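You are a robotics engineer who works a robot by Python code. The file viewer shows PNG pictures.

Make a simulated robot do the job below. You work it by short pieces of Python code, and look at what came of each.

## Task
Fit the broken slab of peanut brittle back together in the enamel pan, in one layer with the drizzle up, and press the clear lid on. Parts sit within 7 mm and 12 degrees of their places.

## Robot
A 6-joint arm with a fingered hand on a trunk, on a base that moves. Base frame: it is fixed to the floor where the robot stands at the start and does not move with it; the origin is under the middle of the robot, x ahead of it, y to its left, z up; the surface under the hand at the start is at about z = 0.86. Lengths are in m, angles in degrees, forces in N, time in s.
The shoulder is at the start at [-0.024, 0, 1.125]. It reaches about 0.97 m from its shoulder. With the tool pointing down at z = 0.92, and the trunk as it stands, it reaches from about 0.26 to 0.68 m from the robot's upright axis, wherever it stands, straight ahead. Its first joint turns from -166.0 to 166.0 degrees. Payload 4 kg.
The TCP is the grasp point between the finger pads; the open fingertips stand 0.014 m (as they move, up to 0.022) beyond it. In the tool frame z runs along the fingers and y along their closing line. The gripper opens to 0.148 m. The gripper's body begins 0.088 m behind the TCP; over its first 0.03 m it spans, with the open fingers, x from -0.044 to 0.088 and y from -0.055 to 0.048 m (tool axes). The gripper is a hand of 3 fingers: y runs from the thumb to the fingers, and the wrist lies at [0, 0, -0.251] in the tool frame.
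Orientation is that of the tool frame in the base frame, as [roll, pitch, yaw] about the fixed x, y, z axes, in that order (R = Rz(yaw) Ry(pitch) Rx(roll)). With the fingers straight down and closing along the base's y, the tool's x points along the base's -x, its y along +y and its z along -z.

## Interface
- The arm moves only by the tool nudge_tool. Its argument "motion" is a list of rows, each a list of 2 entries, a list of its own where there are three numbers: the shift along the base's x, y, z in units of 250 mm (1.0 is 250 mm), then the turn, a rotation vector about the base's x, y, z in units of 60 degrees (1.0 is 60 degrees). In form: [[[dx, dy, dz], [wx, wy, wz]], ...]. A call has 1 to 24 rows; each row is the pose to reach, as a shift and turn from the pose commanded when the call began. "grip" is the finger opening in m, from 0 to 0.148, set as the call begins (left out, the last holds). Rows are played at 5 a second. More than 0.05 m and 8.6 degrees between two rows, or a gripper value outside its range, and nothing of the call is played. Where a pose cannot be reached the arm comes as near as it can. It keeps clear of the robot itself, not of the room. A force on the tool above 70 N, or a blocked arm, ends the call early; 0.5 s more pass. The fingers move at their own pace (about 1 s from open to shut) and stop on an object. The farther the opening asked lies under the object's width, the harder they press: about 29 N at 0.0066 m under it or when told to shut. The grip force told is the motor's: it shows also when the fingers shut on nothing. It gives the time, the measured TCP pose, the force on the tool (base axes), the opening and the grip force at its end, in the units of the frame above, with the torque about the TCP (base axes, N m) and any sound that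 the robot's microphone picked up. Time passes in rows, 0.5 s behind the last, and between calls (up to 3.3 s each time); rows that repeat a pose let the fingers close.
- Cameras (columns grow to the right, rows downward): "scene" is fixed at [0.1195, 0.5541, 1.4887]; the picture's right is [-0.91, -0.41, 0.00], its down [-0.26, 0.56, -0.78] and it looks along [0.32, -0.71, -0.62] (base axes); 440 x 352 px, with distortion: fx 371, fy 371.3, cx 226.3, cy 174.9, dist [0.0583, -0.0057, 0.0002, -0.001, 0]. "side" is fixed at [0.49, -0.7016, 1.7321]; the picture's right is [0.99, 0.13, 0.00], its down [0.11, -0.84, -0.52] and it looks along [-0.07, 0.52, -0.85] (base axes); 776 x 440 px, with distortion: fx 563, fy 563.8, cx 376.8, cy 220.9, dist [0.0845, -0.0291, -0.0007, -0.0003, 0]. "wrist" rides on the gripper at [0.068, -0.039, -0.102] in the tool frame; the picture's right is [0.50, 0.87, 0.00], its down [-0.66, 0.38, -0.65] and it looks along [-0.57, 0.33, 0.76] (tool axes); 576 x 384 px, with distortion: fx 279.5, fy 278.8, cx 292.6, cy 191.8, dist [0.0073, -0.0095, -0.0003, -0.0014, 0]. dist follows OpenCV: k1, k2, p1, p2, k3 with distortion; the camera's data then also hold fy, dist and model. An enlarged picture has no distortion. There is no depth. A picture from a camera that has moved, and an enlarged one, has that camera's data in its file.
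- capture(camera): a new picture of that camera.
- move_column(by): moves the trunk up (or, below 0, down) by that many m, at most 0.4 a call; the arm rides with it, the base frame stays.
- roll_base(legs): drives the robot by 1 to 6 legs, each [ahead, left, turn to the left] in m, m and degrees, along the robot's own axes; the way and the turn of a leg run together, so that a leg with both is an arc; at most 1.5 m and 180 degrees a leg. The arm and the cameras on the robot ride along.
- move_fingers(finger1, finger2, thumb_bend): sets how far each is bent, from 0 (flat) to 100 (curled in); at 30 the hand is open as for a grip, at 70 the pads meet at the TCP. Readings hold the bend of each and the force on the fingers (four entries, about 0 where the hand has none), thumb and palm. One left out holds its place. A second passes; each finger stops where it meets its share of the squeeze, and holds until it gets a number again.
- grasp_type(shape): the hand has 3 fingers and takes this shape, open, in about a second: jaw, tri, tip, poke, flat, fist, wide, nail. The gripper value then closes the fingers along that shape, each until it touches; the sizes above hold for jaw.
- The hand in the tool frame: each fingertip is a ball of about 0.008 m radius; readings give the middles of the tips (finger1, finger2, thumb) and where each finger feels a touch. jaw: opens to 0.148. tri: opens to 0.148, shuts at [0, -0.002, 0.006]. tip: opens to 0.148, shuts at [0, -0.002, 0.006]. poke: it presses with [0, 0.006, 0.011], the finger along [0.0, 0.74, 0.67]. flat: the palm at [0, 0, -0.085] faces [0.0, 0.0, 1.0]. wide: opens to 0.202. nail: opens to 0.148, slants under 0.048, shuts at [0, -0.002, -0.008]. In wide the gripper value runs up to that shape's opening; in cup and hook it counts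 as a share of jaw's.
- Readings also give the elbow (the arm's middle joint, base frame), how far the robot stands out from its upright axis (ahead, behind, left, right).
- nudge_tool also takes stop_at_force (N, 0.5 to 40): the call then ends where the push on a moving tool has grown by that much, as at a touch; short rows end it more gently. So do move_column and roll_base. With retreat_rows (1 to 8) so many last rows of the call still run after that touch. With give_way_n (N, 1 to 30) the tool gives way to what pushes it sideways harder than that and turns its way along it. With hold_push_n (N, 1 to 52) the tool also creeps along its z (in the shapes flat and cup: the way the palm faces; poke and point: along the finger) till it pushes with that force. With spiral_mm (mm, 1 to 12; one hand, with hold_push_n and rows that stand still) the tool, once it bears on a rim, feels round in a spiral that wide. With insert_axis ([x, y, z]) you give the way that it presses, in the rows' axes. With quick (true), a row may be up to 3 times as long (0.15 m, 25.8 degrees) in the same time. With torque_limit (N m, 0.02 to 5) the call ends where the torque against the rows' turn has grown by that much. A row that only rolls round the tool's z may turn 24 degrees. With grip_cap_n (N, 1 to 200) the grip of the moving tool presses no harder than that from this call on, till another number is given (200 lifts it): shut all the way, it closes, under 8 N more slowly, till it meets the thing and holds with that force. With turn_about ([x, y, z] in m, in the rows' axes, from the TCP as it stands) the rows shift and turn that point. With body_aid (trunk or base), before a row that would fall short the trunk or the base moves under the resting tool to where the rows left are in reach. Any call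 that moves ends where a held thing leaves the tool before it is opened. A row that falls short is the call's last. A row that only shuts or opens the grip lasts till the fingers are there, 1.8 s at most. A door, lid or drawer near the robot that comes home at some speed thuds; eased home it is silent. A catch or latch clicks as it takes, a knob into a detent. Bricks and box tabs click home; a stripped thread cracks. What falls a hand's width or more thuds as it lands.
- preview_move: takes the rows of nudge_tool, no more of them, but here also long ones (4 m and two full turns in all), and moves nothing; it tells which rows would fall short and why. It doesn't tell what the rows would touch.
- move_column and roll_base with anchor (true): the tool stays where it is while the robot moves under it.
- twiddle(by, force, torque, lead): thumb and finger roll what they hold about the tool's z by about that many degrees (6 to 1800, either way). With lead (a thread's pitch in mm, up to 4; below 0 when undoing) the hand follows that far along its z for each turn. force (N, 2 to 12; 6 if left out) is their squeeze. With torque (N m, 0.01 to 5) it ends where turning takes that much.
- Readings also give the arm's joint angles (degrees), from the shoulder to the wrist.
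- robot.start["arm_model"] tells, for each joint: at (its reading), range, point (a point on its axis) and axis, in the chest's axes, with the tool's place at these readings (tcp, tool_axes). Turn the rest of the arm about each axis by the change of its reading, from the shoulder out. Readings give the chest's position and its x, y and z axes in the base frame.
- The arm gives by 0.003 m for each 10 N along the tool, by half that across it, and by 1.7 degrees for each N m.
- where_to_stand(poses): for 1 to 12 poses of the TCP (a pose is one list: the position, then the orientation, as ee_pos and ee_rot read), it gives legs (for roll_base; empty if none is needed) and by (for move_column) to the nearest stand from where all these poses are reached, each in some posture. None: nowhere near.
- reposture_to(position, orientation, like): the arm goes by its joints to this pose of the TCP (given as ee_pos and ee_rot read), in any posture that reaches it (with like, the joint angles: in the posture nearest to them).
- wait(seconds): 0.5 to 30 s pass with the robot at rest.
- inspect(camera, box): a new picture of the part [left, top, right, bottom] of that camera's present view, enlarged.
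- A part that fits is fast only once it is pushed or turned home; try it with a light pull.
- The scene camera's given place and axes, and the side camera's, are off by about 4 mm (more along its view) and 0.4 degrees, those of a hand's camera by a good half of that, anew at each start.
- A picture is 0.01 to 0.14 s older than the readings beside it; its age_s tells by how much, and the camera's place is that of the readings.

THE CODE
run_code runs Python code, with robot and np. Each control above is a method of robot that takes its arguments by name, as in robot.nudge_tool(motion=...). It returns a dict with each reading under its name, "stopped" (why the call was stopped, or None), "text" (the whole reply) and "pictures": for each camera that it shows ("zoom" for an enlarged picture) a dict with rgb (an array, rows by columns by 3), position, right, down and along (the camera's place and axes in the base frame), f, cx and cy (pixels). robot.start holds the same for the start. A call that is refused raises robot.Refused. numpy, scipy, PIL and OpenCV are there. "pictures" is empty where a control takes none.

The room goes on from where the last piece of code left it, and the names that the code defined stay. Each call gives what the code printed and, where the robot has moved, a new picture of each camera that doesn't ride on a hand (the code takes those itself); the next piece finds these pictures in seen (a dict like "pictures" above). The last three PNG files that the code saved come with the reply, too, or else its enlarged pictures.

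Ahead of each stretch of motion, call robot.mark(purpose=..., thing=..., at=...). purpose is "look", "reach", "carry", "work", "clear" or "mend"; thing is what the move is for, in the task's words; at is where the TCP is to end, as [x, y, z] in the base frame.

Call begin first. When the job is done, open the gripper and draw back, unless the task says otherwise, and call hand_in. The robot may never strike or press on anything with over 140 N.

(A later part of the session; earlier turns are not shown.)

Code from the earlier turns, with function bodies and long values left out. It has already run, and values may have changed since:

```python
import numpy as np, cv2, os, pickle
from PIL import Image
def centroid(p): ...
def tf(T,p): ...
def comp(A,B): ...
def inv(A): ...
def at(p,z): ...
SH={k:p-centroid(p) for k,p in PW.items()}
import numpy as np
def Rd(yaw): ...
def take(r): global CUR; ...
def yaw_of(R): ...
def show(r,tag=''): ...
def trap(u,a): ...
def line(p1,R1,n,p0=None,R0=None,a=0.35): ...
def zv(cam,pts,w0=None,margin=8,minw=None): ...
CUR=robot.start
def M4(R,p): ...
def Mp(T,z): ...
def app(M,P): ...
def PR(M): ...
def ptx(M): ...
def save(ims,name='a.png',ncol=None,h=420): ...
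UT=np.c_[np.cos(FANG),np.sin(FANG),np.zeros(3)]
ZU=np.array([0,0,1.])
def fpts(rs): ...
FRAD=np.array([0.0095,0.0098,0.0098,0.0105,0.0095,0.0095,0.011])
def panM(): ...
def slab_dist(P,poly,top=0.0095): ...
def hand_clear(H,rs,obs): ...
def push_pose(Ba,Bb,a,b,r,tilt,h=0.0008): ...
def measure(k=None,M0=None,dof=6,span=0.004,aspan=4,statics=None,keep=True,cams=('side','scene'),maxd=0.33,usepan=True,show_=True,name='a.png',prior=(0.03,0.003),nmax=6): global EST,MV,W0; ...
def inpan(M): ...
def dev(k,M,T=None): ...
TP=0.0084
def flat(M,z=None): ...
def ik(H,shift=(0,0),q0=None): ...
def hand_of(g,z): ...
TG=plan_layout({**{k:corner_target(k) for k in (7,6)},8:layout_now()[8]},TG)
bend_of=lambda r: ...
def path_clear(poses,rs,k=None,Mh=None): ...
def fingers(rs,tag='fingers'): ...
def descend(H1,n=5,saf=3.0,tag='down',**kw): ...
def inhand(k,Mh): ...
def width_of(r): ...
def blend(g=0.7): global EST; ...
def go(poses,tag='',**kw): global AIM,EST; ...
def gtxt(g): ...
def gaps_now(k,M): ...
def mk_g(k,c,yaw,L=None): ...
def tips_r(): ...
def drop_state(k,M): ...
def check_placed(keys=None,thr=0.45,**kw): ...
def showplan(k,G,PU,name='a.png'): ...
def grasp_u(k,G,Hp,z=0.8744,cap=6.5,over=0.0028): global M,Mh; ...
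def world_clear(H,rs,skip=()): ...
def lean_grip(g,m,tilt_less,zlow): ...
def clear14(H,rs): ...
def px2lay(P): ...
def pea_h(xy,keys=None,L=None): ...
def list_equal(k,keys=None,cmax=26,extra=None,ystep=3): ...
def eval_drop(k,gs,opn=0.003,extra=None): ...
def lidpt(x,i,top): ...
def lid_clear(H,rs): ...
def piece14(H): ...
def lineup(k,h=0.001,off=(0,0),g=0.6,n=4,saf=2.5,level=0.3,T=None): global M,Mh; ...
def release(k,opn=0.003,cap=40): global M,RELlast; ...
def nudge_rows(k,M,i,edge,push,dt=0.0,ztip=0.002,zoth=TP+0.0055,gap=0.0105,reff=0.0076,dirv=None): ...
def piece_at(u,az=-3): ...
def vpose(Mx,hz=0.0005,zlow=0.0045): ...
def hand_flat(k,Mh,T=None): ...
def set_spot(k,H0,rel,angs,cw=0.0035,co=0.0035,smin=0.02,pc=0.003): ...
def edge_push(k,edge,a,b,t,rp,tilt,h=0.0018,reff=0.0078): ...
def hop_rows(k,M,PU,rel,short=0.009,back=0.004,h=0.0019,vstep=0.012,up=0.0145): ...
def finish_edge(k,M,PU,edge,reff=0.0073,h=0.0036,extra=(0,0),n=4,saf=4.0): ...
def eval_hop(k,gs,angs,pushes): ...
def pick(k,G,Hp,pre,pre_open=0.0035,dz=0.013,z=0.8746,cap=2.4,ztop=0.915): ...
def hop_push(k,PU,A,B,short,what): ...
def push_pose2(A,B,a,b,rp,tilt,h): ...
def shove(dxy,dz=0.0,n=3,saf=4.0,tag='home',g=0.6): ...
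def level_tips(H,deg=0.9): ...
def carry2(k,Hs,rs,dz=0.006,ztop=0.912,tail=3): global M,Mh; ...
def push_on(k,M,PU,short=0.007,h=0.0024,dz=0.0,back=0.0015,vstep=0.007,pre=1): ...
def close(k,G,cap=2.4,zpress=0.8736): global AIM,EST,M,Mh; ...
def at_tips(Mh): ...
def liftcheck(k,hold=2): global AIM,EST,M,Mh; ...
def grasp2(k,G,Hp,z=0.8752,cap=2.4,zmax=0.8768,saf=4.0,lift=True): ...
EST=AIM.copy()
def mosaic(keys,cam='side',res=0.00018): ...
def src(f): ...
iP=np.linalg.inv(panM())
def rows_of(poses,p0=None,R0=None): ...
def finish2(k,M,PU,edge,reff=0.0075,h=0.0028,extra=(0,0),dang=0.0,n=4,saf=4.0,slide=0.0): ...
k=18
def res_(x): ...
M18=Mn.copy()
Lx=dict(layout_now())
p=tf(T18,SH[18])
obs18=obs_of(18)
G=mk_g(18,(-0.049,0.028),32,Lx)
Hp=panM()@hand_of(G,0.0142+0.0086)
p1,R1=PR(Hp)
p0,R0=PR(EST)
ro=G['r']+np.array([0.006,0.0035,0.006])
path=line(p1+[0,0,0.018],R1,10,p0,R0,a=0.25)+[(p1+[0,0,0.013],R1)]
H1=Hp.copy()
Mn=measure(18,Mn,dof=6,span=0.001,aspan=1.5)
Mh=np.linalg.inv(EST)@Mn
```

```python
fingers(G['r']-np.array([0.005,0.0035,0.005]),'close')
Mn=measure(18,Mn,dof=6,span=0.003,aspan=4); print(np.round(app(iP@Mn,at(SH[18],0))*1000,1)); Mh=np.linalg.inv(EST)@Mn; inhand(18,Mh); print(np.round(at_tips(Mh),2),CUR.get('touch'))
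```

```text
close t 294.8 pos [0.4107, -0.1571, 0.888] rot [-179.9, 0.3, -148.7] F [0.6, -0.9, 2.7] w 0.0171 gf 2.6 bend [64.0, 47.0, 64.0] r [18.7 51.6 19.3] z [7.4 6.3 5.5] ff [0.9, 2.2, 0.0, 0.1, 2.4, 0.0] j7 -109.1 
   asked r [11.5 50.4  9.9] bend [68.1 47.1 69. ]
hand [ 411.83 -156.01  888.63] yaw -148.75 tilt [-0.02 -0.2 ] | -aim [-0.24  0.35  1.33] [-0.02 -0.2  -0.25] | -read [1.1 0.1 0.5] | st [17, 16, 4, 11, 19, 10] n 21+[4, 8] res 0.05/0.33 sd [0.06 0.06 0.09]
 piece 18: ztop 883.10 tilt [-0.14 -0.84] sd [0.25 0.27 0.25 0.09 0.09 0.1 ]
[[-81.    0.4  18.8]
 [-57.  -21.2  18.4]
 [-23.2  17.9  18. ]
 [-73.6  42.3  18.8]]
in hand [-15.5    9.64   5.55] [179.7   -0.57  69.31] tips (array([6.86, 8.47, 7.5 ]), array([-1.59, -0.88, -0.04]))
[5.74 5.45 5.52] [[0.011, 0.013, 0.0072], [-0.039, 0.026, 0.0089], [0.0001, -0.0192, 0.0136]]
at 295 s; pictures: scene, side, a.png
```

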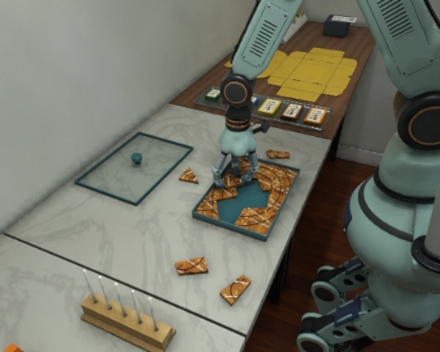

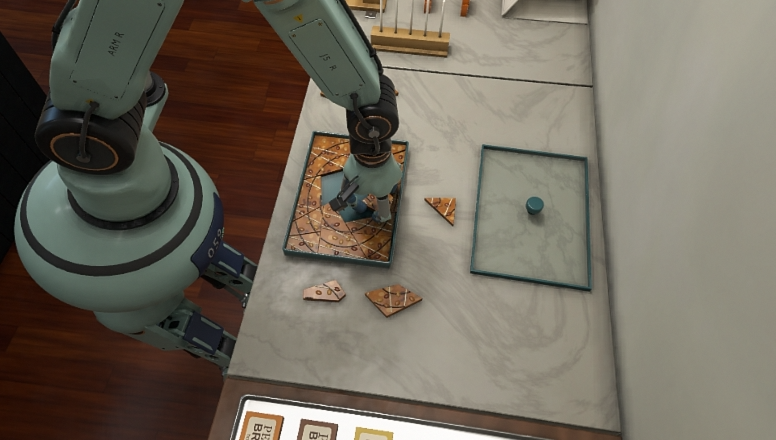

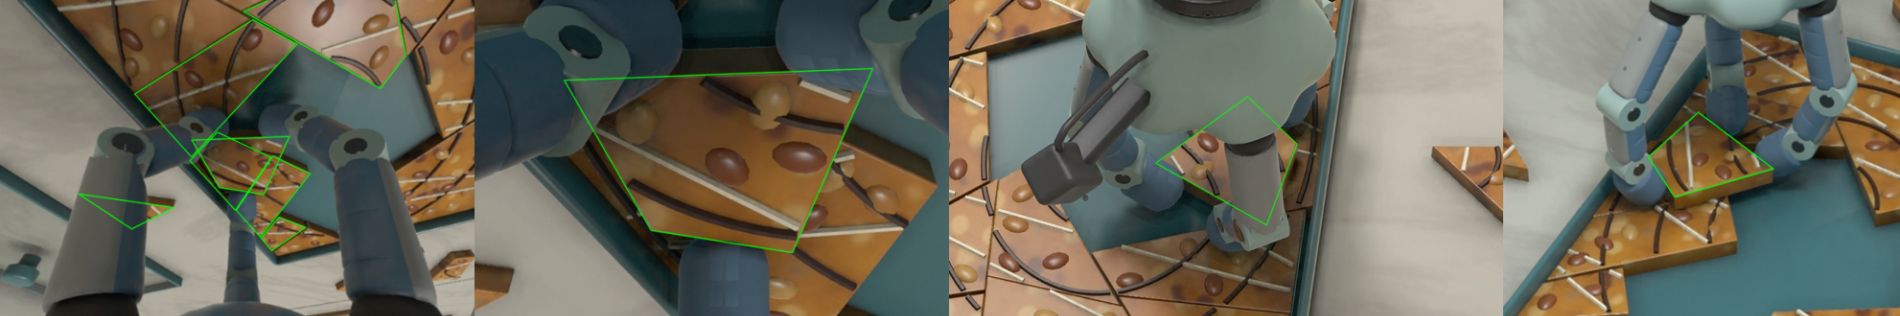

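```python
M=Mn.copy(); Mh0=Mh.copy(); blend(0.0); p0,R0=PR(EST)
go([(p0+[0,0,z_],R0) for z_ in (0.002,0.004,0.0055)],'lift')
M=measure(k,lambda E:E@Mh); Mh=np.linalg.inv(EST)@M; inhand(k,Mh); print('top at tips',np.round(at_tips(Mh),2),'slip',np.round(at_tips(Mh)-at_tips(Mh0),2),CUR.get('touch')); print(np.round(app(iP@M,at(SH[18],-TP))*1000,1))
```

```text
lift t 295.7 pos [0.4108, -0.1576, 0.8923] rot [180.0, 0.2, -148.7] F [0.1, 1.0, -0.1] w 0.0163 gf 1.9 bend [64.0, 47.0, 66.0] r [18.7 51.6 17.2] z [7.4 6.3 6.1] ff [0.7, 1.6, 0.0, 0.0, 1.0, 0.0] j7 -109.3 
hand [ 411.84 -156.23  892.47] yaw -148.73 tilt [-0.01 -0.06] | -aim [-0.23  0.14 -0.33] [-0.01 -0.06 -0.24] | -read [ 1.1  0.1 -0.3] | st [17, 16, 4, 11, 19, 10] n 20+[4, 8] res 0.04/0.35 sd [0.07 0.06 0.09]
 piece 18: ztop 886.59 tilt [ 0.36 -0.4 ] sd [0.26 0.27 0.27 0.1  0.09 0.1 ]
in hand [-15.43   9.59   5.89] [ 1.795e+02 -3.000e-02  6.991e+01] tips (array([6.96, 8.47, 6.82]), array([-1.24, -0.7 , -0.01]))
top at tips [6.11 5.66 6.07] slip [0.37 0.21 0.54] [[0.0105, 0.013, 0.0074], [-0.0369, 0.0238, 0.0069], [-0.006, -0.0143, 0.0065]]
[[-81.1   0.9  13.8]
 [-57.3 -21.   13.8]
 [-23.2  17.8  13.3]
 [-73.3  42.7  13.5]]
at 296 s; pictures: scene, side, a.png
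```

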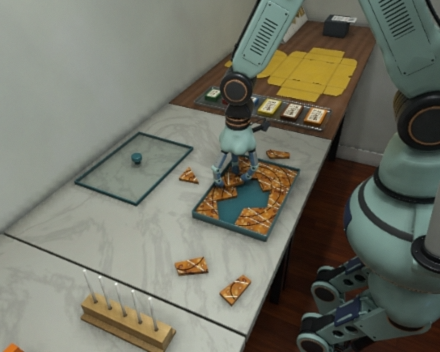

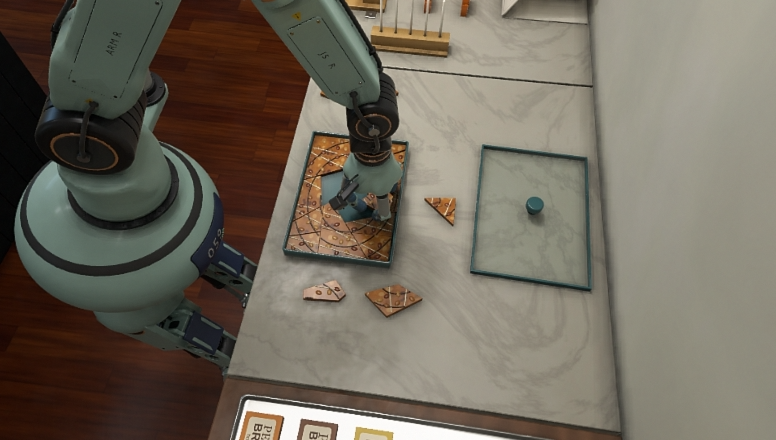

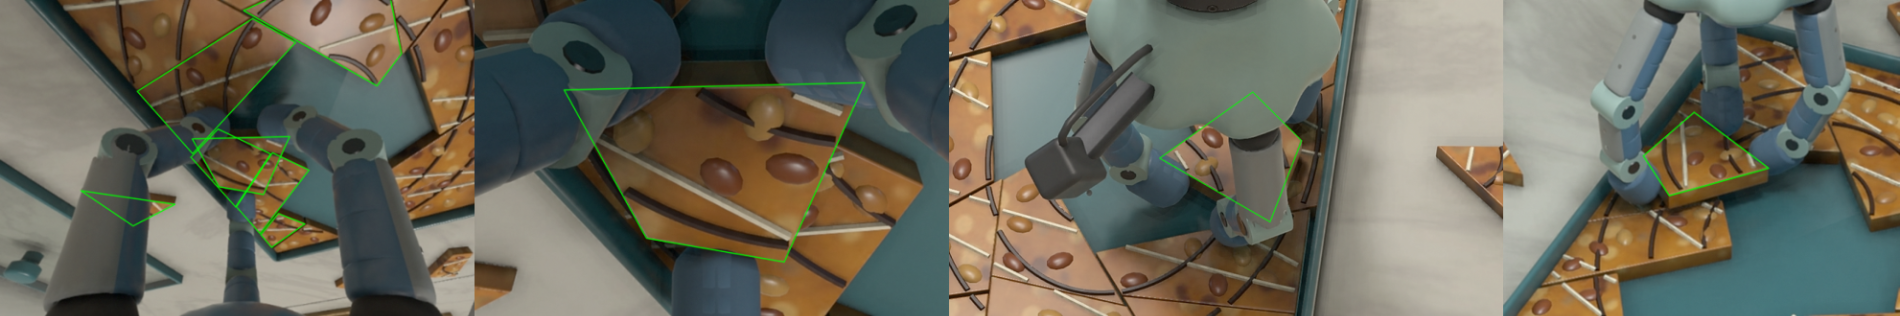

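```python
TS=np.array(TG[18])+np.r_[0,np.cos(np.radians(95))*0.027,np.sin(np.radians(95))*0.027]
def hold_pose(T,zunder):
    Mt=panM()@Mp(T,TP+zunder); H=Mt@np.linalg.inv(Mh); pp,R=PR(H); H2=M4(Rd(yaw_of(R)),pp); H2[:3,3]+=Mt[:3,3]-(H2@Mh)[:3,3]; return H2
T0=np.array(inpan(M)); C_=np.array([-0.018,-0.008]); path=[]; n_=8
for i,q_ in enumerate(trap(np.arange(1,n_+1)/n_,0.25)):
    xy=(1-q_)**2*T0[1:]+2*q_*(1-q_)*C_+q_**2*TS[1:]; z_=0.0155 if i<n_-1 else 0.0135
    path.append(PR(hold_pose(np.r_[T0[0]+(TS[0]-T0[0])*q_,xy],z_)))
path.append(PR(hold_pose(TS,0.0115)))
print([round(yaw_of(R),1) for pp,R in path],path_clear(path,tips_r(),k,Mh),[round(hand_clear(iP@M4(R,pp),tips_r(),obs18)[1].min()*1000,1) for pp,R in path])
Hs=hold_pose(TS,0.0); print([np.round(x*1000,1) for x in hand_clear(iP@Hs,tips_r(),obs18)],gaps_now(k,Hs@Mh))
robot.mark(purpose='carry',thing='piece of brittle (18) to its gap',at=[float(x) for x in Hs[:3,3]])
blend(0.3); r=go(path,'carry')
M=measure(k,lambda E:E@Mh); Mh=np.linalg.inv(EST)@M; inhand(k,Mh); print(dev(k,M),gaps_now(k,M),np.round(at_tips(Mh),2),CUR.get('touch'))
```

```text
[np.float64(-147.0), np.float64(-141.7), np.float64(-134.7), np.float64(-127.7), np.float64(-120.7), np.float64(-113.7), np.float64(-108.4), np.float64(-106.7), np.float64(-106.7)] [10 17 27 34 39 30 16 10  9] [np.float64(6.1), np.float64(6.1), np.float64(6.1), np.float64(7.1), np.float64(6.1), np.float64(6.1), np.float64(7.7), np.float64(8.6), np.float64(7.2)]
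[array([70.1,  3.9, 30.6]), array([13.9,  8.4,  0.9])] ({7: np.float64(3.85), 5: np.float64(3.78)}, {('y', -1): [28.82, 28.51]})
carry t 297.8 pos [0.382, -0.0682, 0.8911] rot [179.8, 0.2, -106.6] F [0.0, 0.4, -0.9] w 0.0162 gf 1.9 bend [64.0, 47.0, 66.0] r [18.7 51.6 17.2] z [7.4 6.3 6.1] ff [0.7, 1.6, 0.0, 0.0, 0.9, 0.0] j7 -134.0 
hand [382.98 -66.2  890.65] yaw -106.61 tilt [0.2  0.13] | -aim [0.84 1.29 0.26] [0.2  0.13 0.06] | -read [ 1.2  0.8 -0.1] | st [4, 19, 6, 5, 7, 2] n 22+[5, 6] res 0.04/0.16 sd [0.08 0.11 0.11]
 piece 18: ztop 884.71 tilt [0.42 0.79] sd [0.3  0.47 0.23 0.07 0.13 0.14]
in hand [-15.58   9.46   6.01] [179.73   0.64  69.95] tips (array([7.03, 8.36, 6.87]), array([-1.36, -0.5 ,  0.24]))
[-3.320e+00  2.547e+01  2.000e-02] ({}, {('y', -1): [27.39, 27.09]}) [6.07 5.85 6.26] [[0.0099, 0.0123, 0.0074], [-0.0376, 0.0228, 0.0062], [-0.0059, -0.014, 0.0063]]
at 298 s; pictures: scene, side, a.png
```

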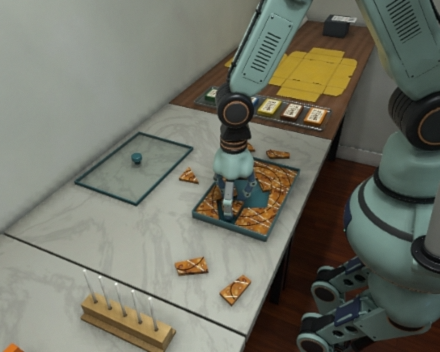

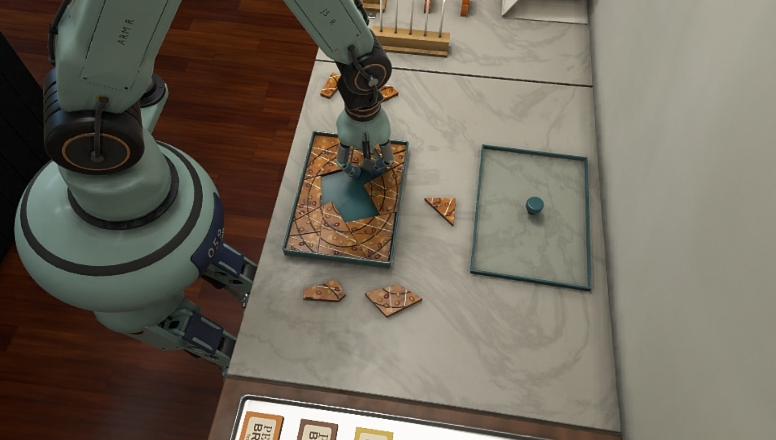

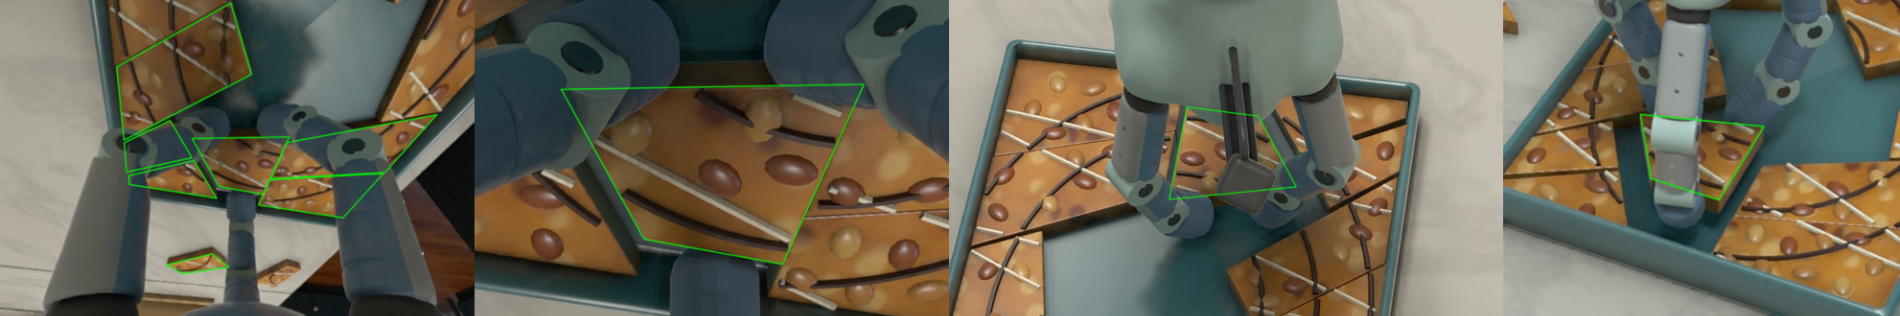

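```python
TS=np.array(TG[18])+np.r_[0,-0.0018,0.0268]
Hs=hold_pose(TS,0.0012); print([np.round(x*1000,1) for x in hand_clear(iP@Hs,tips_r(),obs18)],gaps_now(k,Hs@Mh))
blend(0.6); descend(Hs,n=4,saf=2.5,tag='set')
M=measure(k,lambda E:E@Mh); Mh=np.linalg.inv(EST)@M; inhand(k,Mh); print(dev(k,M),gaps_now(k,M),CUR.get('touch'),np.round(app(iP@M,at(SH[18],-TP))[:,2]*1000,1))
H=iP@EST; print(np.round(app(H,UT*tips_r()[:,None]+ZU*0.006)*1000,1),[np.round(x*1000,1) for x in hand_clear(H,tips_r(),obs18)])
```

```text
[array([70.1,  4.5, 32. ]), array([13.5,  7.7,  2.1])] ({7: np.float64(3.29), 5: np.float64(3.22)}, {('y', -1): [28.72, 28.41]})
set t 299.0 pos [0.381, -0.0699, 0.8797] rot [-180.0, -0.1, -106.8] F [-0.2, 0.8, 0.3] w 0.0162 gf 2.2 bend [64.0, 47.0, 66.0] r [18.1 51.6 17.2] z [7.4 6.3 6.1] ff [1.6, 1.5, 0.1, 0.1, 1.0, 0.1] j7 -132.0 
hand [380.88 -67.67 879.7 ] yaw -106.61 tilt [-0.24  0.02] | -aim [-0.54 -0.17 -0.51] [-0.24  0.02  0.01] | -read [0.7 0.8 0.1] | st [4, 19, 5, 6, 7, 2] n 26+[5, 5] res 0.04/0.12 sd [0.06 0.11 0.09]
 piece 18: ztop 873.62 tilt [-0.08  0.72] sd [0.32 0.48 0.22 0.06 0.16 0.18]
in hand [-15.6    9.61   6.01] [179.81   0.69  69.97] tips (array([6.61, 8.31, 6.95]), array([-1.41, -0.46,  0.23]))
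[-1.120e+00  2.695e+01 -1.000e-02] ({7: np.float64(2.61), 5: np.float64(2.54)}, {('y', -1): [28.87, 28.55]}) [[0.0121, 0.0117, 0.0126], [-0.0384, 0.0232, 0.0052], [-0.0056, -0.0141, 0.0054]] [0.5 0.9 0.9 0.2]
[[  -4.   -47.9    9.2]
 [  -4.7 -110.6    8.9]
 [ -33.6  -55.6    9.1]] [array([69.6,  4.3, 32.1]), array([13.3,  7.1,  2. ])]
at 299 s; pictures: scene, side, a.png
```

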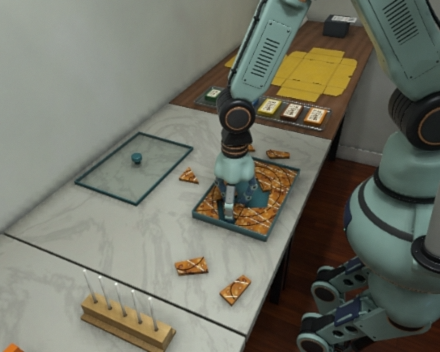

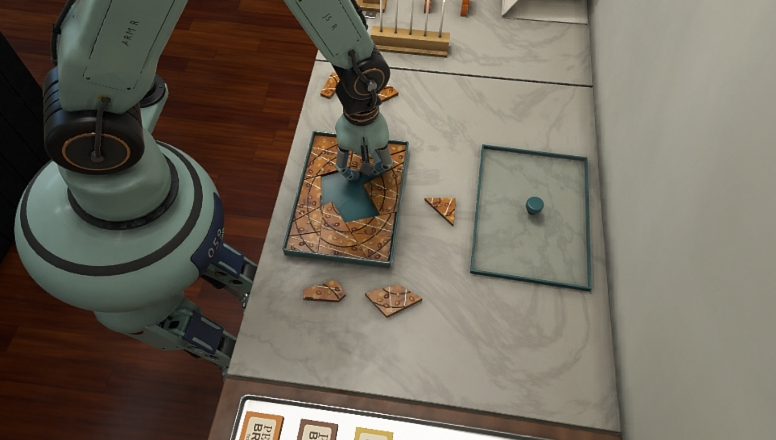

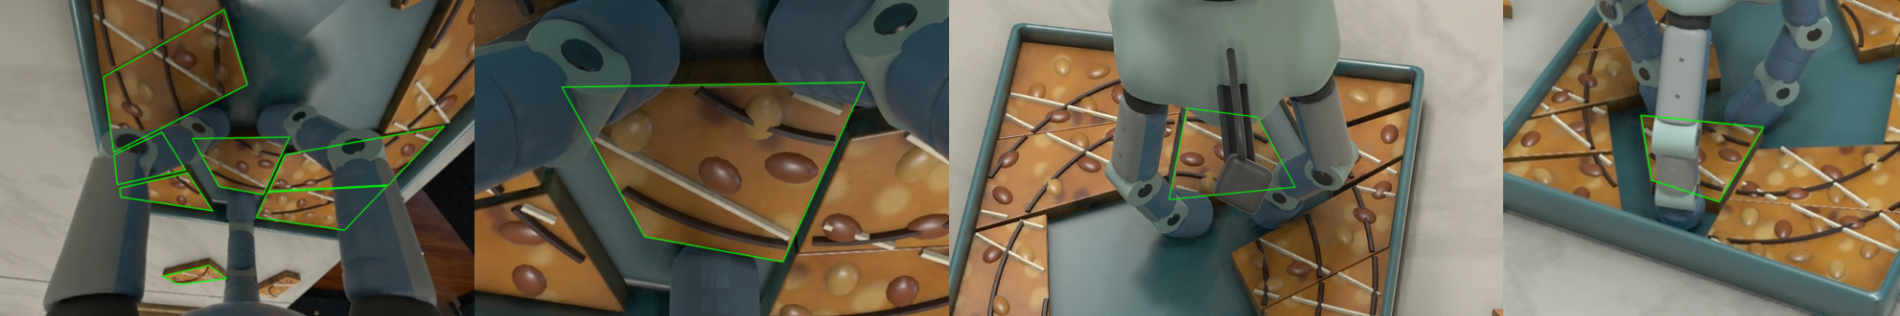

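```python
rs=tips_r().copy(); rs[1]+=0.003; Bt=app(H,UT*tips_r()[:,None]+ZU*0.006)[:,:2]; A0,B0=Bt[0],Bt[2]
Hc=push_pose(A0,B0,0,2,rs,0,0.001); print(np.round((Hc-H)[:3]*1000,1))
d=np.array(TG[18][1:])-np.array(inpan(M)[1:]); dist=np.linalg.norm(d); d/=dist; print(d,dist)
sched=[(0,4,0.0018),(0,10,0.0022),(0.001,16,0.0026),(0.004,20,0.0028),(0.009,21,0.0028),(0.015,21,0.0028),(0.020,21,0.0028),(dist-0.0045,21,0.0028)]
rows18=[push_pose(A0+d*s_,B0+d*s_,0,2,rs,t_,h_) for s_,t_,h_ in sched]; Hend=push_pose(A0+d*(dist+0.001),B0+d*(dist+0.001),0,2,rs,21,0.0028)
for (s_,t_,h_),x in zip(sched+[(dist,21,0)],rows18+[Hend]):
    w,ob=hand_clear(x,rs,obs18); Tq=np.array(inpan(M))+np.r_[0,d*s_]
    print(s_,t_,np.round(w*1000,1),np.round(ob*1000,1),np.round((slab_dist(app(x,fpts(rs)),tf(Tq,SH[18]),0.0084)-FRAD).min(1)*1000,1),np.round(ik(panM()@x)[0] if isinstance(ik(panM()@x),tuple) else ik(panM()@x)))
```

```text
[[ 0.  -0.  -0.3  0. ]
 [ 0.  -0.  -4.2  0. ]
 [-4.1  0.9 -0.  -0.1]]
[ 0.04143197 -0.99914133] 0.026971151731971846
0 4 [69.9  5.1 31.2] [13.4  7.6  1.9] [-2.   4.8 -1.5] [ -21.   21.  129.    3.   22. -146.]
0 10 [70.2  8.4 29. ] [13.5 11.5  1.4] [-1.8  8.9 -1.3] [ -17.   21.  129.   20.   23. -165.]
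0.001 16 [70.2 11.9 26.4] [12.9 16.7  1.5] [-1.6 14.  -1.1] [ -13.   22.  129.   35.   26. -182.]
0.004 20 [70.  13.6 24.5] [10.7 20.5  2.9] [-1.4 17.7 -0.9] [ -11.   23.  129.   42.   29. -191.]
0.009 21 [66.1 11.5 24.1] [ 7.4 21.3  5.4] [-1.4 18.6 -0.9] [ -11.   23.  129.   43.   29. -192.]
0.015 21 [60.1  8.8 24.3] [ 4.8 21.3  8.6] [-1.4 18.6 -0.9] [ -12.   23.  129.   44.   29. -192.]
0.02 21 [55.1  7.9 24.4] [ 2.3 21.2  9.1] [-1.4 18.6 -0.9] [ -13.   23.  128.   44.   29. -191.]
0.022471151731971846 21 [52.6  7.9 24.5] [ 1.7 21.2  8. ] [-1.4 18.6 -0.9] [ -13.   23.  128.   44.   29. -191.]
0.026971151731971846 21 [47.1  8.2 24.6] [ 1.5 21.8  5.7] [-2.3 18.9 -1.8] [ -14.   23.  128.   44.   28. -190.]
at 299 s; pictures: none, as the robot has not moved
```

```python
PU=edge_push(k,2,0,1,0.0125,0.013,0,h=0.0028); a_,b_=0,1; rp_=PU['rp']
print([np.round(x*1000,1) for x in hand_clear(PU['H'],rp_,obs18)],np.round(app(PU['H'],UT*rp_[:,None]+ZU*0.006)*1000,1),np.round(ik(panM()@PU['H'])[0] if isinstance(ik(panM()@PU['H']),tuple) else ik(panM()@PU['H'])))
robot.mark(purpose='work',thing='push piece of brittle (18) into its gap',at=[float(x) for x in (panM()@PU['H'])[:3,3]])
b=bend_of(np.array([tips_r()[0],0.0555,tips_r()[2]])); r=take(robot.move_fingers(finger2=float(b[1]))); show(r,'ease')
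M=measure(k,flat(M),dof=3,span=0.002,aspan=2); print(dev(k,M),gaps_now(k,M),CUR.get('touch'))
```

```text
[array([42.6, 27.4, 57.2]), array([ 1.4,  6.2, 11.2])] [[ -4.3 -73.6  10.8]
 [-26.  -79.6  10.8]
 [-20.4 -57.8  10.8]] [-25.  22. 128.  -8.  24. -73.]
ease t 299.8 pos [0.3813, -0.0699, 0.8795] rot [-180.0, -0.1, -106.8] F [0.6, 0.0, -0.2] w 0.0136 gf 0.2 bend [64.0, 44.0, 67.0] r [17.4 55.8 14.2] z [5.9 6.6 6.1] ff [0.1, 0.1, 0.1, 0.0, 0.1, 0.0] j7 -132.1 
hand [381.18 -67.67 879.58] yaw -106.63 tilt [-0.21 -0.01] | -aim [-0.25 -0.17 -0.63] [-0.21 -0.01 -0.  ] | -read [0.8 0.8 0.2] | st [4, 19, 5, 6, 7, 2] n 24+[4, 6] res 0.05/0.17 sd [0.06 0.11 0.09]
 piece 18: ztop 873.00 tilt [0. 0.] sd [0.2  0.06 0.13]
[-0.33 25.19  0.16] ({7: np.float64(1.78), 5: np.float64(1.81)}, {('y', -1): [27.08, 26.85]}) None
at 300 s; pictures: scene, side, a.png
```

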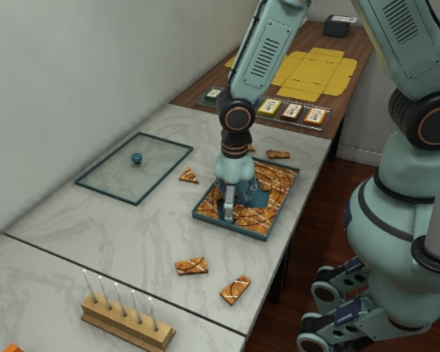

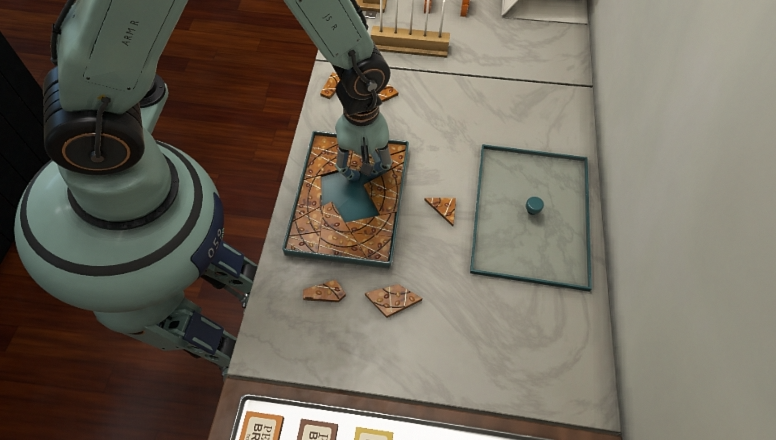

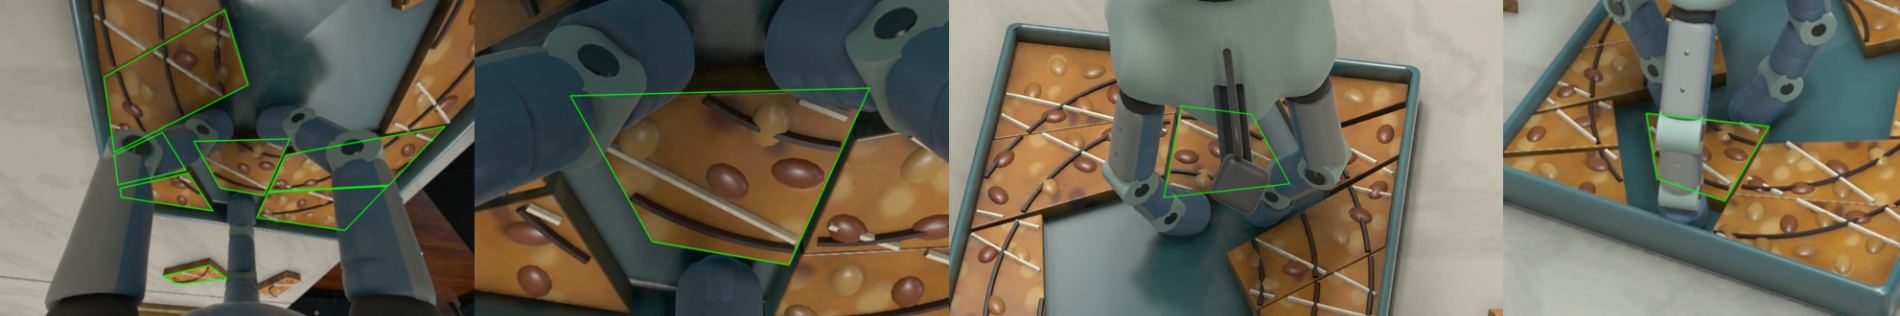

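```python
M=flat(M); T=inpan(M); X=comp(T,inv(TG[k])); d=np.array(TG[k][1:])-T[1:]; dist=np.linalg.norm(d); d/=dist; PU['d']=d; rs=PU['rp']
A1,B1=tf(X,PU['Ba'])-d*0.004,tf(X,PU['Bb'])-d*0.004
H=iP@EST; Ha=H.copy(); Ha[2,3]+=0.006; Hh=H.copy(); Hh[2,3]+=0.0145; H1=push_pose2(A1,B1,a_,b_,rs,0,0.0145)
pu,Ru=PR(Hh); p1,R1=PR(H1); mid=[M4(R,p_) for p_,R in line(p1,R1,9,pu,Ru,a=0.15)]
A=[Ha,Hh]+mid[:4]
short=0.004; A2,B2=PU['Ba']-d*short,PU['Bb']-d*short
B=mid[4:]+[push_pose2(A1,B1,a_,b_,rs,0,h_) for h_ in (0.008,0.0028)]+[push_pose2(A1+(A2-A1)*q_,B1+(B2-B1)*q_,a_,b_,rs,0,0.0028) for q_ in trap(np.arange(1,6)/5,0.3)]
okk=True
for rows_,r_ in ((A,tips_r()),(B,rs)):
    for h_ in rows_:
        w,ob=hand_clear(h_,r_,obs18); sp=(slab_dist(app(h_,fpts(r_)),tf(T,SH[18]),0.0084)-FRAD).min(1)
        print(np.round(h_[:3,3]*1000,1),'wall',round(w.min()*1000,1),'laid',np.round(ob*1000,1),'piece',np.round(sp*1000,1)); okk&=w.min()>0.001 and ob.min()>0.0005
A=[PR(panM()@x) for x in A]; B=[PR(panM()@x) for x in B]
if okk:
    blend(0.3); go(A,'hop',grip_cap_n=40); go(B,'push',grip=width_of(rs[0]),grip_cap_n=40,stop_at_force=4.5)
    M=measure(k,panM()@Mp(np.array(TG[k])-np.r_[0,d*short],TP),dof=3,span=0.004,aspan=5); print(dev(k,M),gaps_now(k,M),CUR.get('touch'))
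```

```text
[-17.4 -60.5  21. ] wall 3.6 laid [14.4  7.8  7. ] piece [2.1 4.7 1.7]
[-17.4 -60.5  29.5] wall 6.9 laid [18.1 12.5 11.9] piece [ 9.  10.6  8.7]
[-17.4 -59.5  29.5] wall 7.1 laid [17.9 14.5 11.2] piece [ 9.1 10.4  9.4]
[-17.5 -57.1  29.4] wall 8.4 laid [17.5 12.6  9.4] piece [ 9.2  9.4 11.5]
[-17.5 -54.6  29.3] wall 10.7 laid [17.2  8.9  7.9] piece [ 9.2  7.9 14.1]
[-17.5 -52.1  29.3] wall 14.0 laid [17.   6.2  6.8] piece [ 9.2  7.6 16.9]
[-17.6 -49.6  29.2] wall 43.2 laid [18.2 21.5  6.5] piece [ 9.3  6.3 18.8]
[-17.6 -47.1  29.2] wall 47.1 laid [18.5 18.3  5.9] piece [ 9.6  6.3 21.3]
[-17.6 -44.6  29.1] wall 47.2 laid [18.9 15.1  5.6] piece [ 9.9  7.  23.8]
[-17.7 -42.2  29.1] wall 43.9 laid [18.9 12.2  5.4] piece [10.2  8.5 26. ]
[-17.7 -41.2  29. ] wall 42.7 laid [18.9 11.1  5.4] piece [10.3  9.3 26.8]
[-17.7 -41.2  22.5] wall 40.8 laid [14.8  7.3 -1.1] piece [ 5.3  4.5 24.5]
[-17.7 -41.2  17.3] wall 39.3 laid [11.3  5.7 -6.1] piece [ 2.4  1.4 23.4]
[-17.6 -43.6  17.3] wall 39.3 laid [ 9.7  7.5 -5.3] piece [ 0.4 -0.2 21.1]
[-17.5 -50.2  17.3] wall 39.4 laid [ 5.6 10.6 -1.1] piece [-4.2 -5.2 14.8]
[-17.4 -57.4  17.3] wall 39.5 laid [2.7 8.4 3.1] piece [-4.6 -5.9  8. ]
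[-17.3 -64.   17.3] wall 33.3 laid [2.5 6.8 7. ] piece [-4.6 -5.9  2. ]
[-17.2 -66.4  17.3] wall 30.9 laid [2.6 6.4 8.6] piece [-4.6 -5.9 -0.2]
at 300 s; pictures: none, as the robot has not moved
```

```python
res=[]
for rp in (0.009,0.010,0.011,0.012):
  for tilt in (0,5,10,15):
    for t in (0.010,0.011,0.012,0.013,0.014,0.016):
        P_=edge_push(k,2,0,1,t,rp,tilt,h=0.0028); r3=P_['rp']; c_=[]
        for s_ in (dist+0.003,dist-0.005,0.012,0.0):
            h_=push_pose2(P_['Ba']-d*s_,P_['Bb']-d*s_,0,1,r3,tilt,0.0028); c_.append(hand_clear(h_,r3,obs18)[1].min())
        res.append((round(min(c_)*1000,1),rp,tilt,t,np.round(np.array(c_)*1000,1).tolist(),np.round(P_['Ba']*1000).tolist(),np.round(P_['Bb']*1000).tolist()))
res.sort(reverse=True)
for x in res[:14]: print(x)
print(np.round(centroid(tf(TG[18],SH[18]))*1000,1))
```

```text
(np.float64(1.6), 0.009, 15, 0.014, [1.6, 2.7, 1.7, 1.8], [-6.0, -74.0], [-21.0, -78.0])
(np.float64(1.5), 0.009, 15, 0.013, [2.0, 2.5, 1.5, 1.5], [-5.0, -74.0], [-20.0, -78.0])
(np.float64(1.2), 0.009, 10, 0.012, [1.4, 3.5, 1.2, 1.3], [-4.0, -73.0], [-19.0, -78.0])
(np.float64(1.0), 0.009, 10, 0.013, [1.0, 3.6, 1.9, 2.0], [-5.0, -74.0], [-20.0, -78.0])
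(np.float64(1.0), 0.009, 5, 0.011, [1.1, 4.2, 1.0, 1.0], [-3.0, -73.0], [-18.0, -77.0])
(np.float64(0.9), 0.01, 15, 0.013, [0.9, 2.6, 1.6, 1.6], [-5.0, -74.0], [-21.0, -78.0])
(np.float64(0.9), 0.009, 15, 0.016, [0.9, 3.1, 2.4, 1.9], [-8.0, -75.0], [-23.0, -79.0])
(np.float64(0.8), 0.01, 15, 0.012, [1.3, 2.5, 0.8, 0.9], [-4.0, -73.0], [-21.0, -78.0])
(np.float64(0.8), 0.009, 15, 0.012, [2.3, 2.4, 0.8, 0.9], [-4.0, -73.0], [-19.0, -78.0])
(np.float64(0.8), 0.009, 0, 0.01, [1.2, 4.5, 0.8, 0.8], [-2.0, -73.0], [-17.0, -77.0])
(np.float64(0.6), 0.01, 15, 0.014, [0.6, 2.8, 1.8, 1.9], [-6.0, -74.0], [-22.0, -79.0])
(np.float64(0.6), 0.01, 10, 0.011, [0.6, 3.5, 0.6, 0.7], [-3.0, -73.0], [-20.0, -78.0])
(np.float64(0.6), 0.009, 10, 0.014, [0.6, 3.7, 2.6, 2.6], [-6.0, -74.0], [-21.0, -78.0])
(np.float64(0.6), 0.009, 5, 0.012, [0.6, 4.5, 1.6, 1.7], [-4.0, -73.0], [-19.0, -78.0])
[ -11. -105.]
at 300 s; pictures: none, as the robot has not moved
```

```python
PU=edge_push(k,2,0,1,0.0125,0.0092,10,h=0.0028); PU['d']=d; rs=PU['rp']; tl=10
A1,B1=tf(X,PU['Ba'])-d*0.003,tf(X,PU['Bb'])-d*0.003
H=iP@EST; Ha=H.copy(); Ha[2,3]+=0.006; Hh=H.copy(); Hh[2,3]+=0.0145; H1=push_pose2(A1,B1,a_,b_,rs,tl*0.7,0.0140)
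pu,Ru=PR(Hh); p1,R1=PR(H1); mid=[M4(R,p_) for p_,R in line(p1,R1,9,pu,Ru,a=0.15)]
A=[Ha,Hh]+mid[:3]
A2,B2=PU['Ba']-d*short,PU['Bb']-d*short
B=mid[3:]+[push_pose2(A1,B1,a_,b_,rs,tl,h_) for h_ in (0.008,0.0028)]+[push_pose2(A1+(A2-A1)*q_,B1+(B2-B1)*q_,a_,b_,rs,tl,0.0028) for q_ in trap(np.arange(1,6)/5,0.3)]
okk=True
for rows_,r_ in ((A,tips_r()),(B,rs)):
    for h_ in rows_:
        w,ob=hand_clear(h_,r_,obs18); sp=(slab_dist(app(h_,fpts(r_)),tf(T,SH[18]),0.0084)-FRAD).min(1)
        print(np.round(h_[:3,3]*1000,1),'wall',round(w.min()*1000,1),'laid',np.round(ob*1000,1),'piece',np.round(sp*1000,1)); okk&=w.min()>0.001 and ob.min()>0.0005
A=[PR(panM()@x) for x in A]; B=[PR(panM()@x) for x in B]
if okk:
    blend(0.3); go(A,'hop',grip_cap_n=40); go(B,'push',grip=width_of(rs[0]),grip_cap_n=40,stop_at_force=4.5)
    M=measure(k,panM()@Mp(np.array(TG[k])-np.r_[0,d*short],TP),dof=3,span=0.004,aspan=5); print(dev(k,M),gaps_now(k,M),CUR.get('touch'))
```

```text
[-17.4 -60.5  21. ] wall 3.6 laid [14.4  7.8  7. ] piece [2.1 4.7 1.7]
[-17.4 -60.5  29.5] wall 6.9 laid [18.1 12.5 11.9] piece [ 9.  10.6  8.7]
[-17.2 -59.7  29.5] wall 6.9 laid [17.7 14.2 11.3] piece [ 9.  10.2  9.4]
[-16.8 -57.6  29.4] wall 7.7 laid [17.  12.1 10. ] piece [ 8.9  8.6 11.4]
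[-16.3 -55.4  29.3] wall 9.4 laid [16.3  7.8  9. ] piece [ 8.8  6.5 13.8]
[-15.9 -53.3  29.3] wall 40.4 laid [17.9 23.3 10.9] piece [ 8.3  6.  13.2]
[-15.4 -51.1  29.2] wall 42.7 laid [17.9 21.6 10.1] piece [ 8.5  5.8 15.2]
[-15.  -49.   29.2] wall 45.7 laid [17.5 19.2  9.5] piece [ 8.7  5.8 17.2]
[-14.5 -46.8  29.1] wall 49.0 laid [17.2 16.8  9.1] piece [ 8.9  6.4 19.1]
[-14.1 -44.8  29.1] wall 48.6 laid [17.  14.5  8.8] piece [ 9.1  7.6 20.8]
[-13.9 -44.   29. ] wall 47.6 laid [16.9 13.7  8.8] piece [ 9.2  8.2 21.5]
[-13.8 -44.3  23.2] wall 45.5 laid [11.9 10.8  4.4] piece [ 4.4  3.5 18.8]
[-13.8 -44.3  18. ] wall 42.5 laid [7.5 9.4 0.8] piece [ 0.8 -0.9 16.9]
[-13.8 -46.6  18. ] wall 42.5 laid [ 6.6 11.2  2.3] piece [-0.6 -2.1 14.8]
[-13.7 -52.9  18. ] wall 37.8 laid [ 3.3 12.   6.7] piece [-4.6 -5.8  9. ]
[-13.6 -59.8  18. ] wall 32.5 laid [ 1.6  9.2 11. ] piece [-4.8 -6.   3.1]
[-13.5 -66.2  18. ] wall 28.1 laid [ 1.6  6.8 15. ] piece [-4.8 -6.  -1.3]
[-13.4 -68.5  18. ] wall 26.2 laid [ 1.6  6.  16.6] piece [-4.8 -6.  -2.3]
hop t 301.2 pos [0.3789, -0.0745, 0.8933] rot [-178.1, -2.1, -124.5] F [-0.1, 0.3, -0.6] w 0.0135 gf 0.0 bend [64.0, 44.0, 67.0] r [17.4 55.8 14.2] z [5.9 6.6 6.1] ff [0.0, 0.0, 0.0, 0.0, 0.0, 0.0] j7 -108.7 
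push t 303.4 pos [0.378, -0.0846, 0.8899] rot [-172.0, -3.9, -165.0] F [-0.3, 0.3, -0.4] w 0.0051 gf 25.6 bend [71.0, 72.0, 70.0] r [ 9.5 10.   0.3] z [ 6.3 -3.3  3.1] ff [0.1, 0.1, 0.0, 0.0, 0.0, 0.1] j7 -61.9 STOP stopped in row 8: the force on the tool changed by as much as was asked; the commanded pose now lies on the row's line, as far along as the tool got
hand [379.07 -83.23 891.25] yaw -164.59 tilt [-8.62  1.92] | -aim [  1.74 -23.64   8.61] [ 2.06  0.73 -0.15] | -read [1.  0.4 0.6] | st [4, 5, 16, 19, 6, 7] n 25+[0, 2] res 0.06/0.37 sd [0.09 0.08 0.07]
 piece 18: ztop 873.00 tilt [0. 0.] sd [0.74 0.16 3.  ]
[-0.98  5.29  0.23] ({7: np.float64(2.73), 6: np.float64(3.66), 5: np.float64(2.86), 19: np.float64(3.74)}, {('y', -1): [7.17, 6.99]}) None
at 303 s; pictures: scene, side, a.png
```

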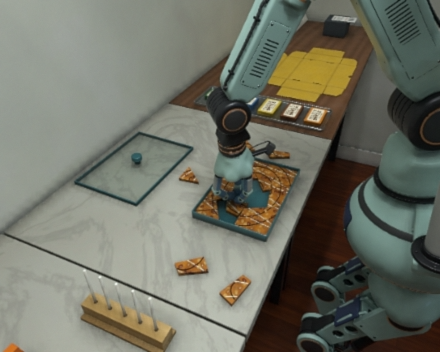

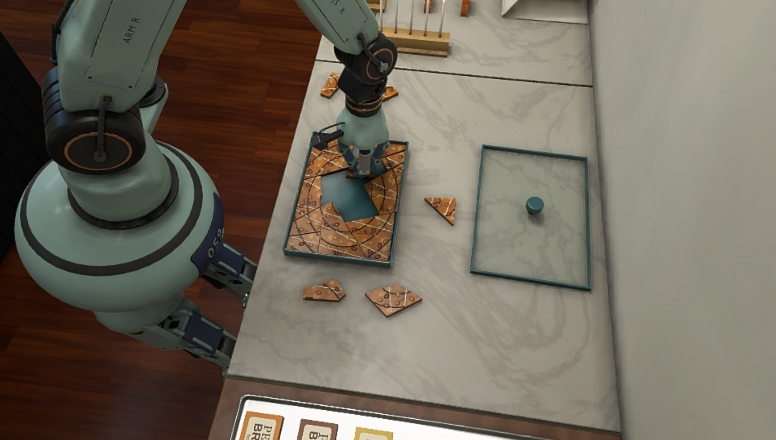

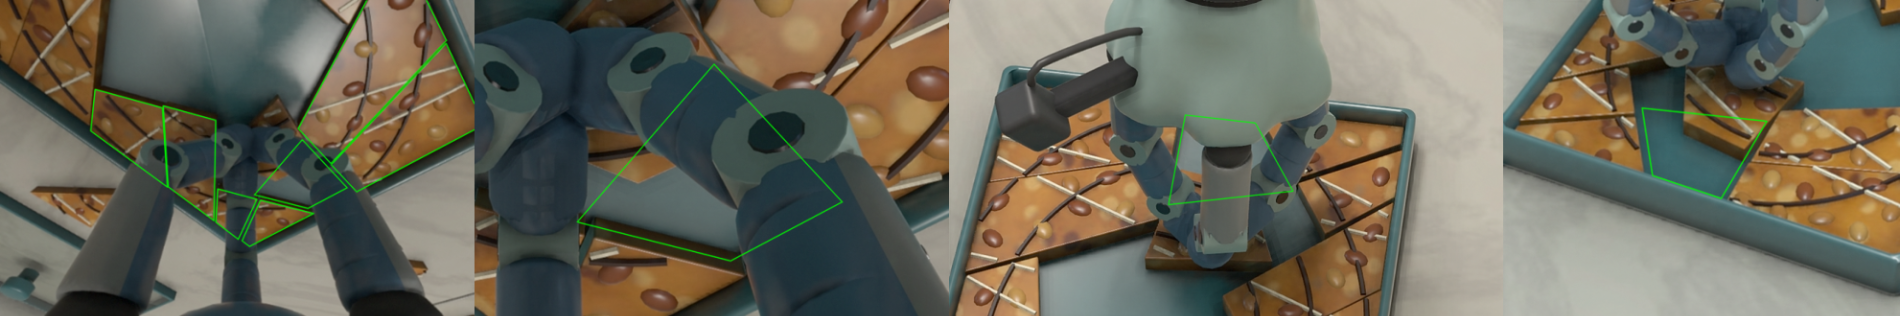

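```python
pts=app(panM(),np.array([[-0.07,-0.135,0.01],[0.04,-0.135,0.01],[0.04,-0.01,0.01],[-0.07,-0.01,0.01]]))
v1=zv('side',pts); v2=zv('scene',pts); r=robot.inspect(camera='wrist',box=[170,50,410,210]); v3=r['pictures']['zoom']
save([v1['rgb'],v2['rgb']],'a.png',h=600); Image.fromarray(cv2.resize(v3['rgb'],None,fx=2,fy=2,interpolation=cv2.INTER_CUBIC)).save('b.png'); print(CUR['fingertips'],CUR['finger forces'],v1['rgb'].shape,v2['rgb'].shape)
```

```text
[[-0.0001, 0.0095, 0.0063], [-0.0093, 0.0038, -0.0033], [-0.0003, 0.0001, 0.0031]] [0.1, 0.1, 0.0, 0.0, 0.0, 0.1] (443, 776, 3) (351, 440, 3)
at 303 s; pictures: a.png, b.png
```

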